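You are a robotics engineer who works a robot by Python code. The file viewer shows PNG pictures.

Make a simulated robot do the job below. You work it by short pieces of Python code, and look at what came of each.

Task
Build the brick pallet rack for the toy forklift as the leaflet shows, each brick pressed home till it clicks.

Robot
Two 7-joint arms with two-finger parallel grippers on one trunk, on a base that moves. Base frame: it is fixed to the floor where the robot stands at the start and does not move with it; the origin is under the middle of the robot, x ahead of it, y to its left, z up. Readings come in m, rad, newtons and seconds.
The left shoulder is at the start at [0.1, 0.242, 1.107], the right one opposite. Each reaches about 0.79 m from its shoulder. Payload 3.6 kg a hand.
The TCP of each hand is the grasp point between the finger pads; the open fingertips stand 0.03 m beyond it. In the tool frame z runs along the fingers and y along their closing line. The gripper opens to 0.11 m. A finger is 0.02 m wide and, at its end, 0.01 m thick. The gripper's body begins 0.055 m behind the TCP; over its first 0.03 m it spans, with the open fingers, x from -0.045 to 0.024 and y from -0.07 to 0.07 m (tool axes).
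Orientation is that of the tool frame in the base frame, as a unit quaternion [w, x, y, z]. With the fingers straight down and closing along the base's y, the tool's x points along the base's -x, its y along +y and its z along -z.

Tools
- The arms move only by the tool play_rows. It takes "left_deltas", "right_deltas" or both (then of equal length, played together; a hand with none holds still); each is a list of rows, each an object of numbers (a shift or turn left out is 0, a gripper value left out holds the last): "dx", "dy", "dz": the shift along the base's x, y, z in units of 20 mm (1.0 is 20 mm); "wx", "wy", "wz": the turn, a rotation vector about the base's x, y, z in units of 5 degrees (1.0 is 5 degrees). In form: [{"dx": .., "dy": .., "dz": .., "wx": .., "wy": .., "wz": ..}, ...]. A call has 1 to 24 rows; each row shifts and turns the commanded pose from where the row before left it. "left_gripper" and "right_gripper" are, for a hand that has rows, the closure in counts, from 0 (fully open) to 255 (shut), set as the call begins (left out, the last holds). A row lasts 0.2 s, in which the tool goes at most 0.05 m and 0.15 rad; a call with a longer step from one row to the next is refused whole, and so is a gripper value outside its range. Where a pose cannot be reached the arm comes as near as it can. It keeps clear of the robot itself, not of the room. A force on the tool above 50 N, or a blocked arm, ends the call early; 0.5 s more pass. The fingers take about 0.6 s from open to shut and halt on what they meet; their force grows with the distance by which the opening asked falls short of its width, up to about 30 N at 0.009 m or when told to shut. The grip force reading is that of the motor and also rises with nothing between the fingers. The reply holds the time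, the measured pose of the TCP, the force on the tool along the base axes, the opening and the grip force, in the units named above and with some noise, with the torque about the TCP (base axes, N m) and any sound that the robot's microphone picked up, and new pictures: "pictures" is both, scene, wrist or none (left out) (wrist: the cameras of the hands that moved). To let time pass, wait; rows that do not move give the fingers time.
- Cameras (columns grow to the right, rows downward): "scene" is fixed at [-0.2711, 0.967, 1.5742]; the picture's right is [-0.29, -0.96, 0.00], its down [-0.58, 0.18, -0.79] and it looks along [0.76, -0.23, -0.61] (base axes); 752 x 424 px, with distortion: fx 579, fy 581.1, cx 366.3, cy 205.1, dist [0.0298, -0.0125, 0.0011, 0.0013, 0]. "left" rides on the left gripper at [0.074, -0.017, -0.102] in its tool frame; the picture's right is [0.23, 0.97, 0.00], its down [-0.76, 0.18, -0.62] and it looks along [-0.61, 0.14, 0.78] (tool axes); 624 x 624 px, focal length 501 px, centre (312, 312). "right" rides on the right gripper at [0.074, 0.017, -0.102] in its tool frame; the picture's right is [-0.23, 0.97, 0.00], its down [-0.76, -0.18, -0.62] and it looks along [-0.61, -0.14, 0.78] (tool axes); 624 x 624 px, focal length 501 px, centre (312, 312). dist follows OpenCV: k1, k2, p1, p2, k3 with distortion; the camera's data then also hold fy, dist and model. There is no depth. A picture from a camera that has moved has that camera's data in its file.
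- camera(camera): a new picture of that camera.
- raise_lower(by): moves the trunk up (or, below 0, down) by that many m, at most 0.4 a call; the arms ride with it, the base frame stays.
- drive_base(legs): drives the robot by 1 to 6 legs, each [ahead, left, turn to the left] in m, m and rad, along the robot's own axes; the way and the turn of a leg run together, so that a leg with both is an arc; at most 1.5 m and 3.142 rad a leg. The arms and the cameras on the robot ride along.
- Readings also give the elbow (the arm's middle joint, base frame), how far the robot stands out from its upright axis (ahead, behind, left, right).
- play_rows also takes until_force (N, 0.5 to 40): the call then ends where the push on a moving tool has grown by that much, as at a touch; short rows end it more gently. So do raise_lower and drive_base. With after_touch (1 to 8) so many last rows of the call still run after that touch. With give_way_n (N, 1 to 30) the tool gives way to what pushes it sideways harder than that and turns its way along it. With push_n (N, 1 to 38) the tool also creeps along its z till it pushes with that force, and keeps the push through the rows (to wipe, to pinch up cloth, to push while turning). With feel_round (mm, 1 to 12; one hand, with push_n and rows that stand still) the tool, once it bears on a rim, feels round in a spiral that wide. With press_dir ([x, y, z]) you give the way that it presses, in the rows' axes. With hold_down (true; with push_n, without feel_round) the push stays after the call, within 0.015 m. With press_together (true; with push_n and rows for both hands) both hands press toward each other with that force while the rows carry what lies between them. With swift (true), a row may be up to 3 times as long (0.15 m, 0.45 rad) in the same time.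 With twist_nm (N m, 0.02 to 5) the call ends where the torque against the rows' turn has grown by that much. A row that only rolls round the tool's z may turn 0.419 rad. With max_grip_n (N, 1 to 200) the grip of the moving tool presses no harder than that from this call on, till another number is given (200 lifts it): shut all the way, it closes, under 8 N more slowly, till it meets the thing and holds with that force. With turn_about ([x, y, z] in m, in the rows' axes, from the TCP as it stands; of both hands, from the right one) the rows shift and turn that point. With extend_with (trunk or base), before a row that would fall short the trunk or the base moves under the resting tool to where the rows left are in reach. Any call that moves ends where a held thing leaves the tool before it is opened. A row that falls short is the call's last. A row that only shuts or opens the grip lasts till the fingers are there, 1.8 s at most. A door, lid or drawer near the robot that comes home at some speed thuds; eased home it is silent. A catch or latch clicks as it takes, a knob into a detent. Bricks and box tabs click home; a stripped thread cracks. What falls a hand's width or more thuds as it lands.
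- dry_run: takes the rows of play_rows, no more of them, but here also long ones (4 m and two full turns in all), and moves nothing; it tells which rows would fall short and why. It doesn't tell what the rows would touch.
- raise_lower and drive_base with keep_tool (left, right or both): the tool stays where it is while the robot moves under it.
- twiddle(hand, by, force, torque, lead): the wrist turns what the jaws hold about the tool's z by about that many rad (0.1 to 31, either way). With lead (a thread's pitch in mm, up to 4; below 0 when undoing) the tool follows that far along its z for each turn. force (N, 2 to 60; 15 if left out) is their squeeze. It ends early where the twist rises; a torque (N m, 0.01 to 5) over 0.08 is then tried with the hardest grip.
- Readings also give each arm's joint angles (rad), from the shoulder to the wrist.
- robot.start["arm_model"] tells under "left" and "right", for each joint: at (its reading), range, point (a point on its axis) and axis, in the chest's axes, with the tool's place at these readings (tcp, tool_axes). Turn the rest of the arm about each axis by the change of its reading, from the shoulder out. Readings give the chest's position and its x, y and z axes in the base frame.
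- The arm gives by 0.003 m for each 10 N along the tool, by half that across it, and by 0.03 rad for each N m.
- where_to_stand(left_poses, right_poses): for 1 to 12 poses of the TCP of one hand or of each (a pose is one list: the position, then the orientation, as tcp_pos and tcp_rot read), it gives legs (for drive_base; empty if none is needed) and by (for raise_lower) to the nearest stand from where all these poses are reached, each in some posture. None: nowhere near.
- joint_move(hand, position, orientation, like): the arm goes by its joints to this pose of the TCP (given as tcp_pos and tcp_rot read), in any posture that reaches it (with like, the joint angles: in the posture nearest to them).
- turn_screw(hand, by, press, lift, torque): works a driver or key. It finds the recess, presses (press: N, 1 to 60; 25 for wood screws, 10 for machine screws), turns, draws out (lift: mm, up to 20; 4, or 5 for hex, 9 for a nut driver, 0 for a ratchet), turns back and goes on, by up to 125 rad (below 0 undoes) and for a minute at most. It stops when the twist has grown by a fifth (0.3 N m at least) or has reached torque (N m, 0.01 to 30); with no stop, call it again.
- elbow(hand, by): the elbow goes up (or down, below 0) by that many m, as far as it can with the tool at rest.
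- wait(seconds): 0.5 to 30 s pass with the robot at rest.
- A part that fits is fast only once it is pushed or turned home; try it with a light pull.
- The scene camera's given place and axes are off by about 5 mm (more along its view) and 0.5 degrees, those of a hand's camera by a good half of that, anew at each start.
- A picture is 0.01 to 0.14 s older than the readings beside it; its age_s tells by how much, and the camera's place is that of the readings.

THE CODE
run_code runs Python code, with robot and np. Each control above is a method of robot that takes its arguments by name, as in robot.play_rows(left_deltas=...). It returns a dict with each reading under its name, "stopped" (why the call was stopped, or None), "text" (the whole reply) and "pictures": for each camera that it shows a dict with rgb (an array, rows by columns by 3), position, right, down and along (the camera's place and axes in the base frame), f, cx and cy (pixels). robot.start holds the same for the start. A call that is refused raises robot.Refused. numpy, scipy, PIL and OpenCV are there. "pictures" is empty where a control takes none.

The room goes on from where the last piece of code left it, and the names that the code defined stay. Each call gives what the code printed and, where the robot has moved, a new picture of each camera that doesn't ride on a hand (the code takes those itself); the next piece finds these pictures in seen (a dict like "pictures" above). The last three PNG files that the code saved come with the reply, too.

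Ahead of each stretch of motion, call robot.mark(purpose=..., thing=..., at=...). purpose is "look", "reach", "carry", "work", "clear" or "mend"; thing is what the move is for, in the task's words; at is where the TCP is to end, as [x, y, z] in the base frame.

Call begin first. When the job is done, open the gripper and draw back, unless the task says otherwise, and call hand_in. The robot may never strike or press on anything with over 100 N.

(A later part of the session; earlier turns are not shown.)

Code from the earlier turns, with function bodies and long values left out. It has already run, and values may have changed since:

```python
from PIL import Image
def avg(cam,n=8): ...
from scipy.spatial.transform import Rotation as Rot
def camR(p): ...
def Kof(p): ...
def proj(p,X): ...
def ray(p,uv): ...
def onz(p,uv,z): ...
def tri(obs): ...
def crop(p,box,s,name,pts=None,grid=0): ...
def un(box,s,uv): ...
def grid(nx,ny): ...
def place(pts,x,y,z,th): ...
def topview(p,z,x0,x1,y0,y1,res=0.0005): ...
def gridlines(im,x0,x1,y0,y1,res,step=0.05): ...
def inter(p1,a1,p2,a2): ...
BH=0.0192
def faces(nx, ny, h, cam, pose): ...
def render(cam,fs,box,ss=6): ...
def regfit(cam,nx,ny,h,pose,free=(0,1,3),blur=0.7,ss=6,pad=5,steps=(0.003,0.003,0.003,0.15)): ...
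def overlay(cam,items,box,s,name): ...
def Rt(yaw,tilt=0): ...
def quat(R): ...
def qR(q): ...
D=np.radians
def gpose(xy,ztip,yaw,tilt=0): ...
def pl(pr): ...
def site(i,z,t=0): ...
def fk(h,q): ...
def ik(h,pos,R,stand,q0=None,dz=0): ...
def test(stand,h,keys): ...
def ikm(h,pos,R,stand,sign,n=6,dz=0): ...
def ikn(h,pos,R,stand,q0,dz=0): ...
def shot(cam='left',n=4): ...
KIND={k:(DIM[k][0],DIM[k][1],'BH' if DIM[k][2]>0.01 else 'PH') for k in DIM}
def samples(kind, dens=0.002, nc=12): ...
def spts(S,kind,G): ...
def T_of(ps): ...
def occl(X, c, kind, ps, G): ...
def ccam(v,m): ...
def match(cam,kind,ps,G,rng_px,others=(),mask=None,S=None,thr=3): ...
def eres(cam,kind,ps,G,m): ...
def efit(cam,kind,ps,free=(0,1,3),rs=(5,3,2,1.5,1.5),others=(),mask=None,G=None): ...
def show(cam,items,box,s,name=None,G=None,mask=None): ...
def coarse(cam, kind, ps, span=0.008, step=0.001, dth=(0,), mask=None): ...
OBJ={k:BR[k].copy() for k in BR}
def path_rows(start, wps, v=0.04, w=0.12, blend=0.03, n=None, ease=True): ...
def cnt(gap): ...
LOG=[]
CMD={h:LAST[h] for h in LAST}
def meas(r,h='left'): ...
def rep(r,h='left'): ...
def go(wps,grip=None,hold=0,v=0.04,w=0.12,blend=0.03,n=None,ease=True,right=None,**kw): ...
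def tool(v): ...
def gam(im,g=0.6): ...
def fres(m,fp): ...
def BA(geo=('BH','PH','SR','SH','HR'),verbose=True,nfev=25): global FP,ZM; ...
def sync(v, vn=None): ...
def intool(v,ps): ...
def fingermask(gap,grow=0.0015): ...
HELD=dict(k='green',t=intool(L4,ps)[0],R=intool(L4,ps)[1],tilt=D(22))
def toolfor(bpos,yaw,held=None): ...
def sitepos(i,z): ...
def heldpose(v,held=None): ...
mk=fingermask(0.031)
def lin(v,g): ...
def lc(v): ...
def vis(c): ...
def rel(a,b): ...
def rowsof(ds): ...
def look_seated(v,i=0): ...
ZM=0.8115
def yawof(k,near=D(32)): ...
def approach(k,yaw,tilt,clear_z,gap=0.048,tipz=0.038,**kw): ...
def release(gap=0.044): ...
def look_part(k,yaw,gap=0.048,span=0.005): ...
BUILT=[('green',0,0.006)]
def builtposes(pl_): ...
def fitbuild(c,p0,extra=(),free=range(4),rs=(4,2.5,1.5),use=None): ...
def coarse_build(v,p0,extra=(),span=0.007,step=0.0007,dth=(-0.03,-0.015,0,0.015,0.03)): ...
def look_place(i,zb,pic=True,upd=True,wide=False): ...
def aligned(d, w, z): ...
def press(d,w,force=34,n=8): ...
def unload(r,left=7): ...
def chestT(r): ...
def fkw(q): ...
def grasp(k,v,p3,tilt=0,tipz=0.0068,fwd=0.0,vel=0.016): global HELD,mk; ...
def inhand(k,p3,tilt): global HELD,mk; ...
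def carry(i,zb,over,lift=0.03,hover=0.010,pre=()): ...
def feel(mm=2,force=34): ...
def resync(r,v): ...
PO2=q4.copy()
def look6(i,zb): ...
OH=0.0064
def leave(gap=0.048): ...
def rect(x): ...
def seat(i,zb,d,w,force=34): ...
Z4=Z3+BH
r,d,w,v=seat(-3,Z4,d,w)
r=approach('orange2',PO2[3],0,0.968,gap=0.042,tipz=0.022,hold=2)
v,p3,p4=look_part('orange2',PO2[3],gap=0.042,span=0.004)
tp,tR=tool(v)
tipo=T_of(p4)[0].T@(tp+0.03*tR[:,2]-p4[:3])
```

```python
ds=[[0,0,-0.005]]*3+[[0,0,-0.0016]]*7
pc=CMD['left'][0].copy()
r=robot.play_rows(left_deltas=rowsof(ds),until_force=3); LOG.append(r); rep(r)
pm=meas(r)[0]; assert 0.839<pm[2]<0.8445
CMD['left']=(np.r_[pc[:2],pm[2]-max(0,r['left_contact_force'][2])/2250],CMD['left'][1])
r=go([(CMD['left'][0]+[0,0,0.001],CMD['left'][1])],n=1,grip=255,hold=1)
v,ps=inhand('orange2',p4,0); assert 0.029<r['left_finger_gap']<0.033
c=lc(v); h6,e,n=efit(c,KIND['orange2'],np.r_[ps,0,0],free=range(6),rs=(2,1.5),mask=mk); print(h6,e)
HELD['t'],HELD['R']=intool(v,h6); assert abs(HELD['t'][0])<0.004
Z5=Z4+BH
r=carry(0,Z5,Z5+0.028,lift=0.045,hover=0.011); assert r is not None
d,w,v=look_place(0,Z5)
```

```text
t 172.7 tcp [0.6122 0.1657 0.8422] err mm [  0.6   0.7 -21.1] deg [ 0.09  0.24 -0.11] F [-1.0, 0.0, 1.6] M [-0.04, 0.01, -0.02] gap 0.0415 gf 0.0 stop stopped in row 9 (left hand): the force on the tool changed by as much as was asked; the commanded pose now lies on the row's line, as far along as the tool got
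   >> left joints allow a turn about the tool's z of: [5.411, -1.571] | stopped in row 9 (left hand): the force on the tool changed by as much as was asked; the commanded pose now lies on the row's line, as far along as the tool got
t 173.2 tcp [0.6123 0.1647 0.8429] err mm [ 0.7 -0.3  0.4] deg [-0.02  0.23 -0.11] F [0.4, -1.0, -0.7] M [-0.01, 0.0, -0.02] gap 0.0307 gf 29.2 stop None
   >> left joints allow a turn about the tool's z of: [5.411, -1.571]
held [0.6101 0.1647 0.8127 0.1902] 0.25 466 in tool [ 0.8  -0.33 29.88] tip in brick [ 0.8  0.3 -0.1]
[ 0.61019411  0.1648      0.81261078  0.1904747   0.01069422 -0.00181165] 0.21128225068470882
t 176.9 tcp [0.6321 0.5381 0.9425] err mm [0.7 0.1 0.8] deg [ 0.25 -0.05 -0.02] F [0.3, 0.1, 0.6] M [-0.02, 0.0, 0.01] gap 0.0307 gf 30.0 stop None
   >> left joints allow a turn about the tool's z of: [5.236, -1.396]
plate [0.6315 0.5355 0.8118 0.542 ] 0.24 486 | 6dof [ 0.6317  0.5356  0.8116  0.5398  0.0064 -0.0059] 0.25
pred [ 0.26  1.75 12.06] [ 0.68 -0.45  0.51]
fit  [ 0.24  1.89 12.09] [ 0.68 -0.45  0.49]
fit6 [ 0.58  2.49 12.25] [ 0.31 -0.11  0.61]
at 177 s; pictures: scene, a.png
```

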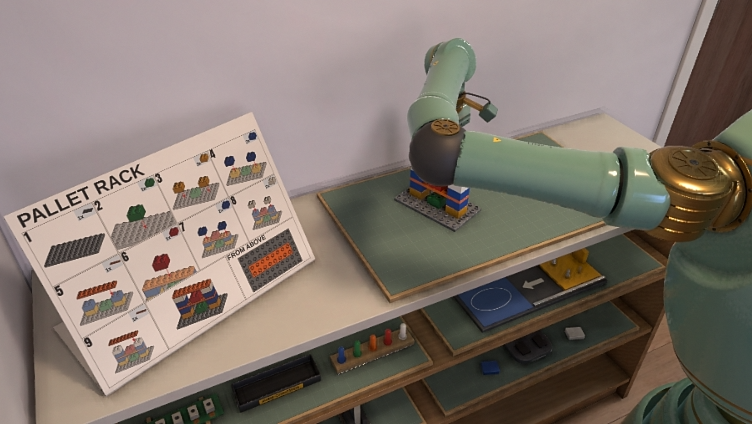

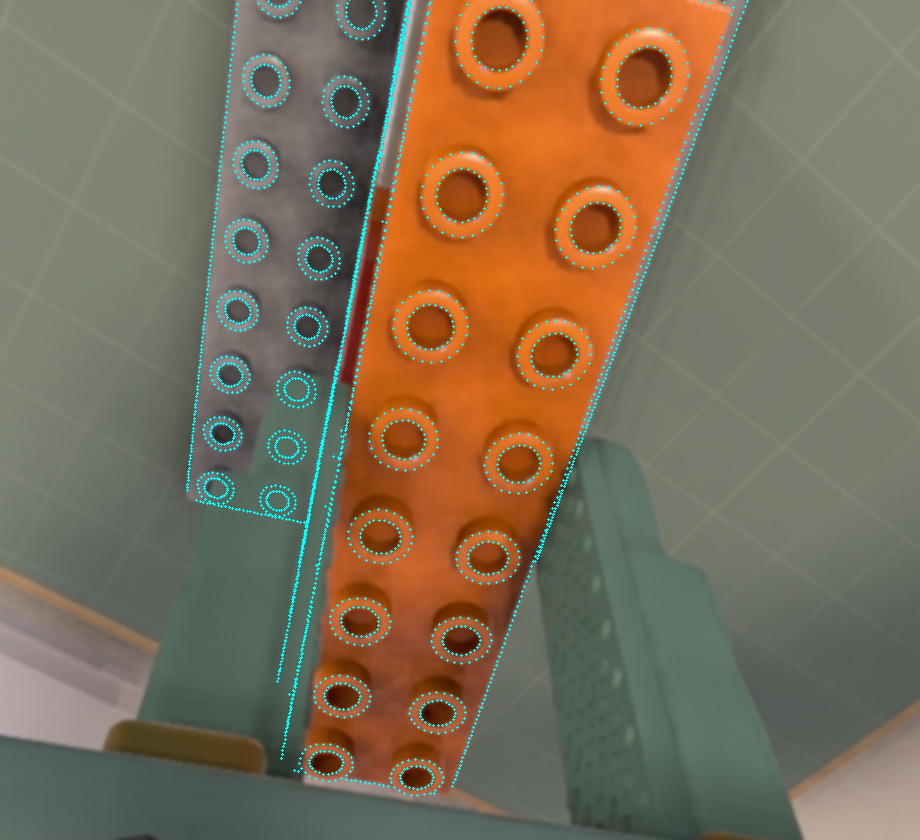

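```python
r,d,w,v=seat(0,Z5,d,w,force=36)
```

```text
t 177.8 tcp [0.6323 0.5364 0.9379] err mm [0.1 0.3 2.5] deg [ 0.17 -0.19  0.15] F [-0.1, -0.6, -0.9] M [0.03, -0.02, -0.01] gap 0.0307 gf 30.1 stop None
   >> left joints allow a turn about the tool's z of: [5.236, -1.396]
plate [0.6317 0.5372 0.8129 0.545 ] 0.25 522 | 6dof [0.6317 0.5373 0.8128 0.5452 0.0029 0.001 ] 0.21
pred [ 0.12 -0.72  5.84] [ 0.75 -0.4  -0.09]
fit  [ 0.12 -0.57  5.85] [ 0.75 -0.4  -0.12]
fit6 [-0.   -0.32  5.92] [ 0.58 -0.45 -0.13]
t 179.0 tcp [0.6326 0.5361 0.9354] err mm [ 0.8 -0.4  3.7] deg [-0.03  0.11  0.04] F [-1.1, -0.5, 5.2] M [-0.08, 0.13, -0.04] gap 0.0307 gf 30.5 stop None
   >> left joints allow a turn about the tool's z of: [5.236, -1.396]
plate [0.6316 0.5373 0.8109 0.5422] 0.26 518 | 6dof [6.316e-01 5.373e-01 8.108e-01 5.419e-01 7.000e-04 1.800e-03] 0.26
pred [ 0.12 -0.14  3.58] [ 0.7  -0.19 -0.01]
fit  [0.1  0.01 3.61] [ 0.7  -0.19 -0.04]
fit6 [-0.08  0.06  3.66] [ 0.66 -0.29 -0.02]
t 180.8 tcp [0.6319 0.5368 0.9283] err mm [ 0.1  0.3 -1.2] deg [ 0.43 -0.71  0.15] F [-1.4, 2.5, 31.2] M [0.13, 0.04, 0.07] gap 0.0311 gf 29.9 stop None
   >> left joints allow a turn about the tool's z of: [5.236, -1.396] | heard: click
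plate [ 0.6301  0.5372  0.8117  0.5402  0.0025 -0.    ] 0.26 part 0.21 [-0.05  0.01  0.02] [ 0.1  -0.06 -0.03]
at 181 s; pictures: scene, a.png
```

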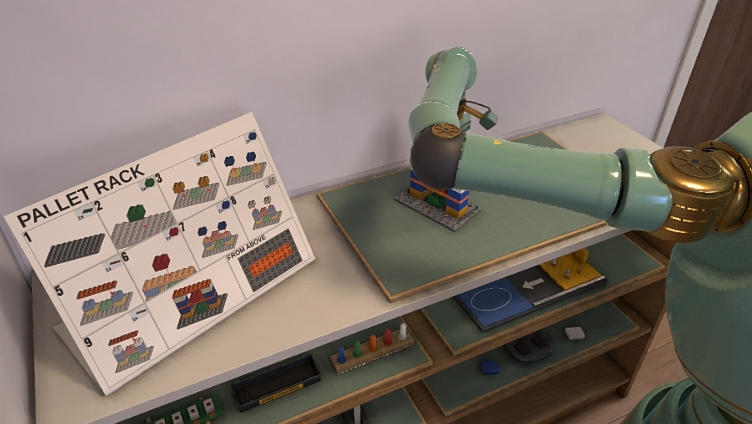

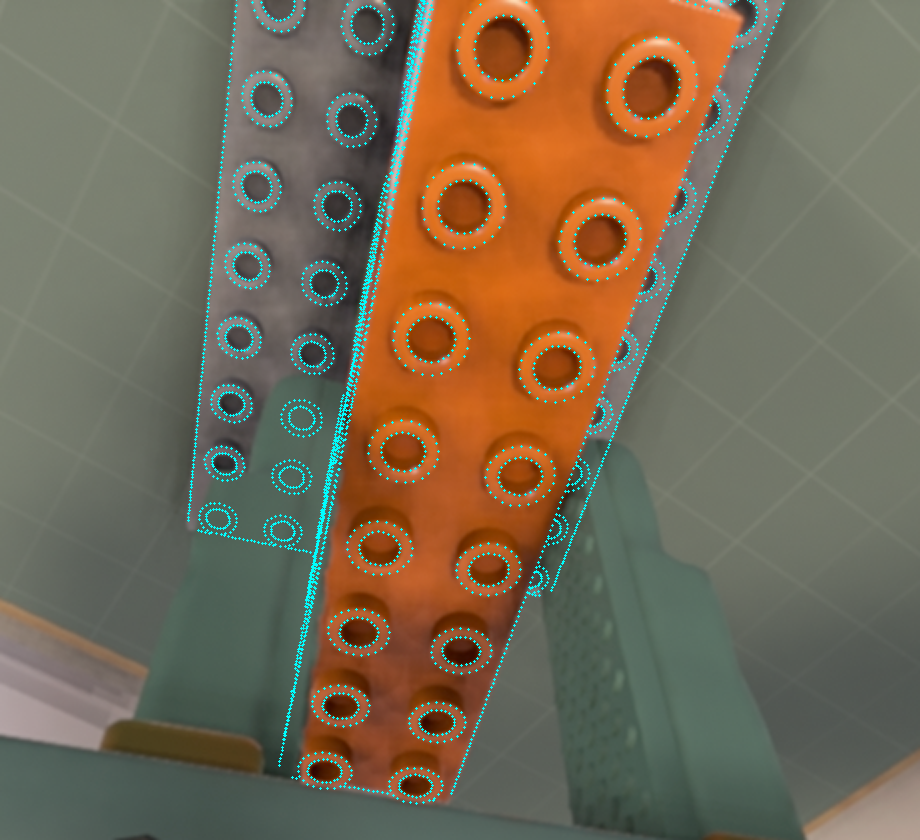

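```python
r=LOG[-1]; Fz=r['left_contact_force'][2]; p,R=CMD['left']; pm0=meas(r)[0]; z0=tool(v)[0][2]
CMD['left']=(np.array([p[0],p[1],pm0[2]-Fz/2250]),R)
robot.mark(purpose='work',thing='orange plate',at=[float(p[0]),float(p[1]),float(pm0[2]+0.004)])
r=go([(np.array([p[0],p[1],pm0[2]+0.0045]),R)],n=3,hold=3); print(r.get('left_mean force'))
ZMk=OBJ['plate'].copy(); OBJ['plate'][2]=ZM+meas(r)[0][2]-pm0[2]
d,w,v2=look6(0,Z5); print('rise',meas(r)[0][2]-pm0[2],tool(v2)[0][2]-z0)
```

```text
t 182.2 tcp [0.6327 0.5363 0.9307] err mm [ 0.9 -0.2 -2.1] deg [ 0.14 -0.08  0.04] F [0.3, -1.0, -0.7] M [0.0, 0.03, 0.0] gap 0.0309 gf 29.7 stop None
   >> left joints allow a turn about the tool's z of: [5.236, -1.396]
[-0.29, -0.12, -1.39]
plate [ 0.6292  0.5356  0.814   0.5393 -0.0029  0.0113] 0.21 part 0.23 [ 0.2  -0.61 -0.59] [ 0.54 -0.54  0.05]
rise 0.0023999999999999577 0.0015865150548646234
at 182 s; pictures: scene, a.png
```

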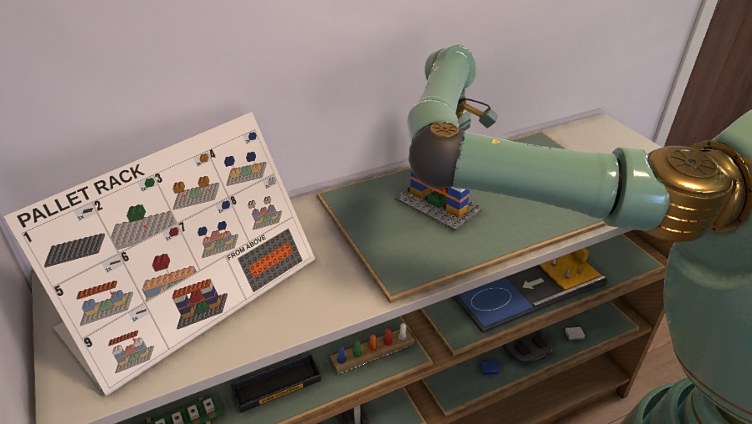

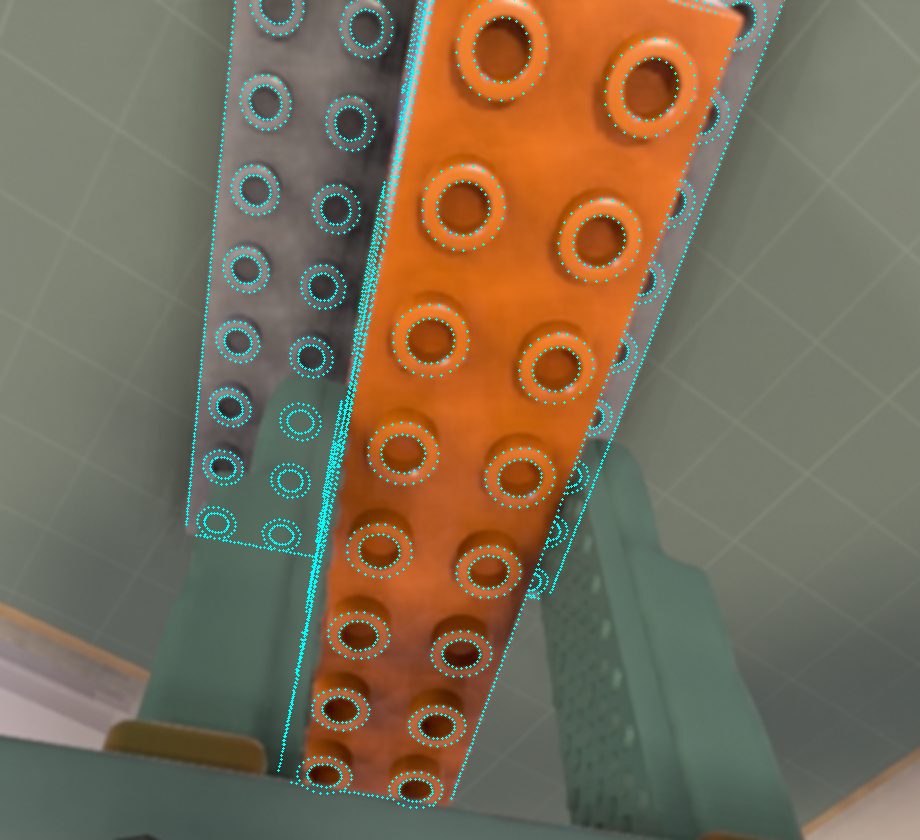

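```python
robot.mark(purpose='carry',thing='pallet rack',at=[float(x) for x in pm0])
pc=CMD['left'][0].copy()
r=robot.play_rows(left_deltas=rowsof([[0,0,-0.0012]]*6),until_force=3); LOG.append(r); rep(r)
CMD['left']=(np.r_[pc[:2],meas(r)[0][2]],CMD['left'][1])
end=np.array([0.45,0.36,1.02]); robot.mark(purpose='clear',thing='pallet rack',at=[float(x) for x in end])
release(0.06)
p,R=CMD['left']; wps=[(p+[0,0,0.06],R),(end,Rt(D(35)))]
t=robot.dry_run(left_deltas=path_rows(CMD['left'],wps))['text']; print(t); assert 'every row' in t
r=go(wps,grip=0,blend=0.025)
v,_=shot('left'); Image.fromarray(v['rgb']).resize((1248,1248),Image.LANCZOS).save('a.png')
SF=avg('scene',6); crop(SF,(370,130,510,245),9,'b.png');
```

```text
t 183.6 tcp [0.6309 0.5358 0.928 ] err mm [-0.9 -0.7 -4.8] deg [ 0.14 -0.08  0.04] F [0.2, -0.3, -1.7] M [0.0, 0.03, -0.02] gap 0.0309 gf 30.0 stop stopped in row 4 (left hand): the force on the tool changed by as much as was asked; the commanded pose now lies on the row's line, as far along as the tool got
   >> left joints allow a turn about the tool's z of: [5.236, -1.396] | stopped in row 4 (left hand): the force on the tool changed by as much as was asked; the commanded pose now lies on the row's line, as far along as the tool got
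t 184.1 tcp [0.6314 0.5359 0.9275] err mm [-0.4 -0.6 -0.5] deg [0.08 0.14 0.15] F [-0.3, 0.7, 0.5] M [-0.01, 0.04, 0.01] gap 0.06 gf 0.1 stop None
   >> left joints allow a turn about the tool's z of: [5.236, -1.396]
every row is in reach
t 186.6 tcp [0.4487 0.361  1.0247] err mm [-1.3  1.   4.7] deg [0.33 0.1  0.02] F [0.2, 0.4, -0.2] M [0.0, -0.02, 0.02] gap 0.1099 gf 0.1 stop None
   >> left joints allow a turn about the tool's z of: [5.934, -0.698]
at 187 s; pictures: scene, a.png, b.png
```

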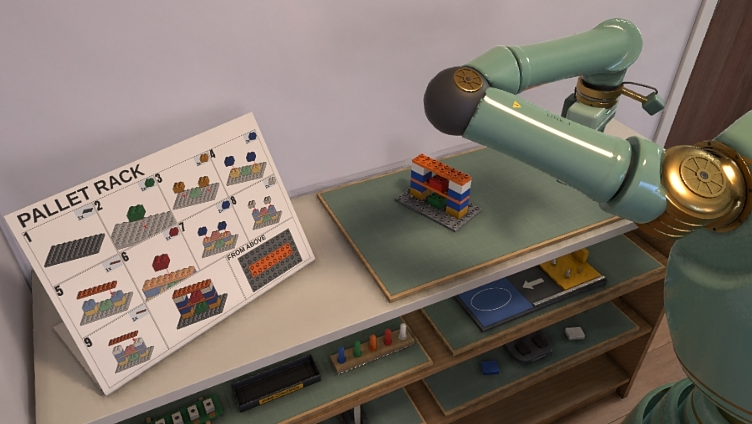

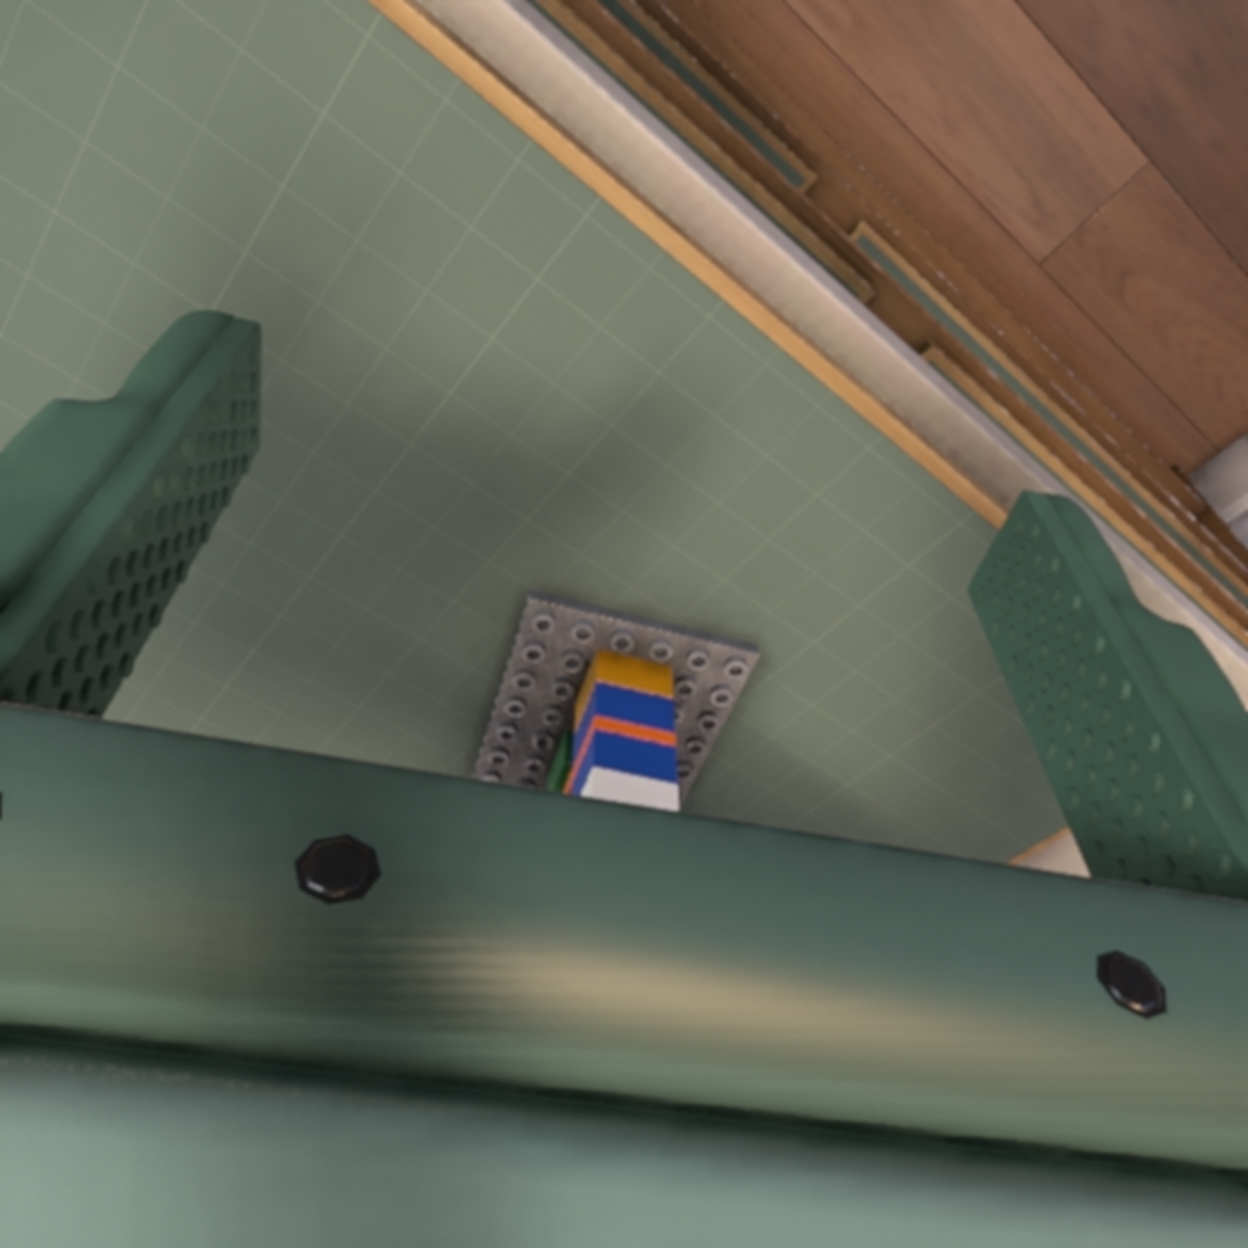

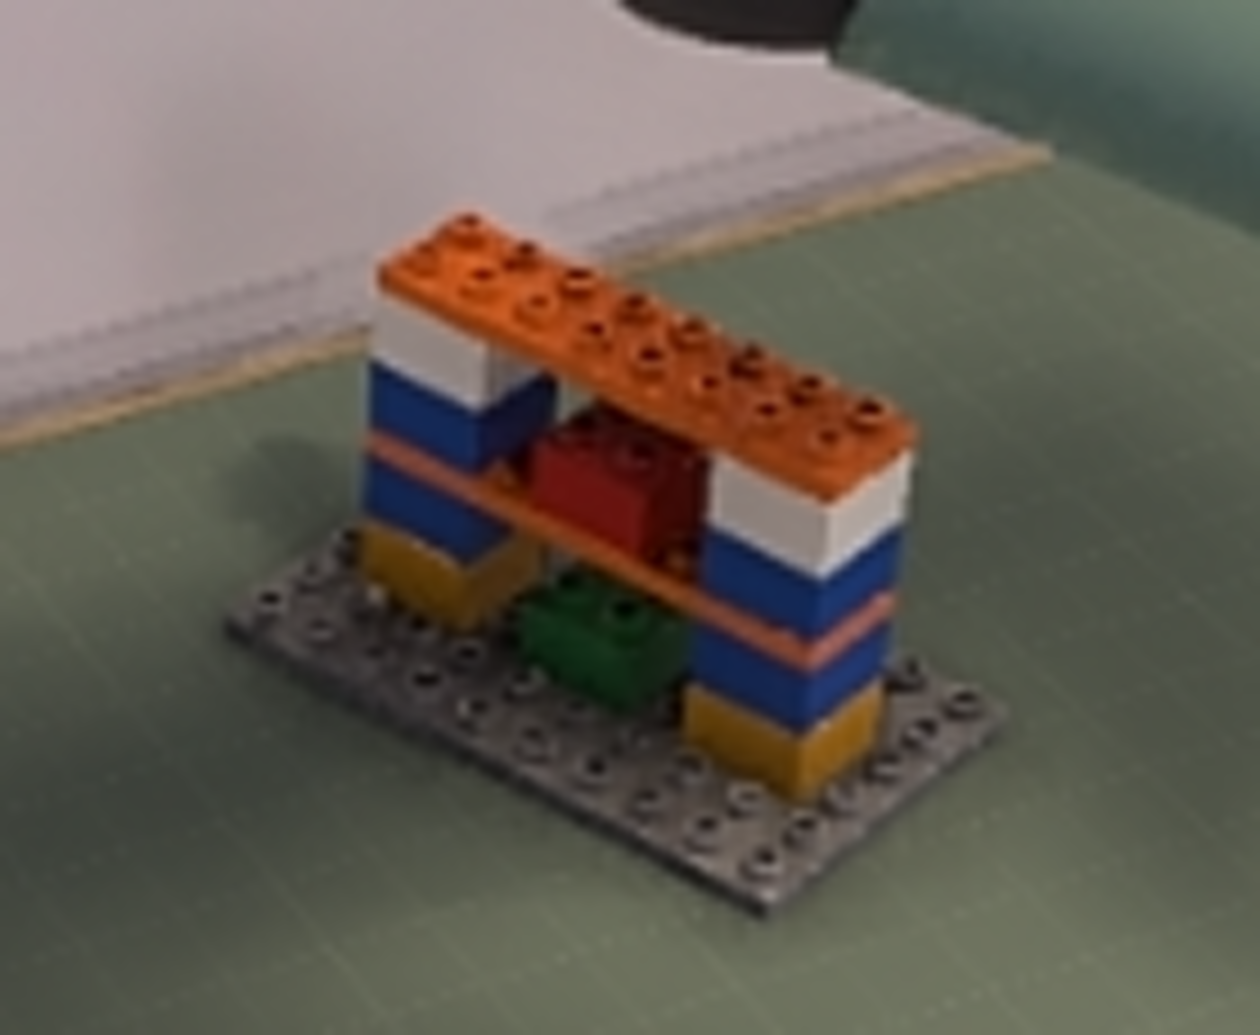

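Request:
hand_in()

```text
Handed in.
```

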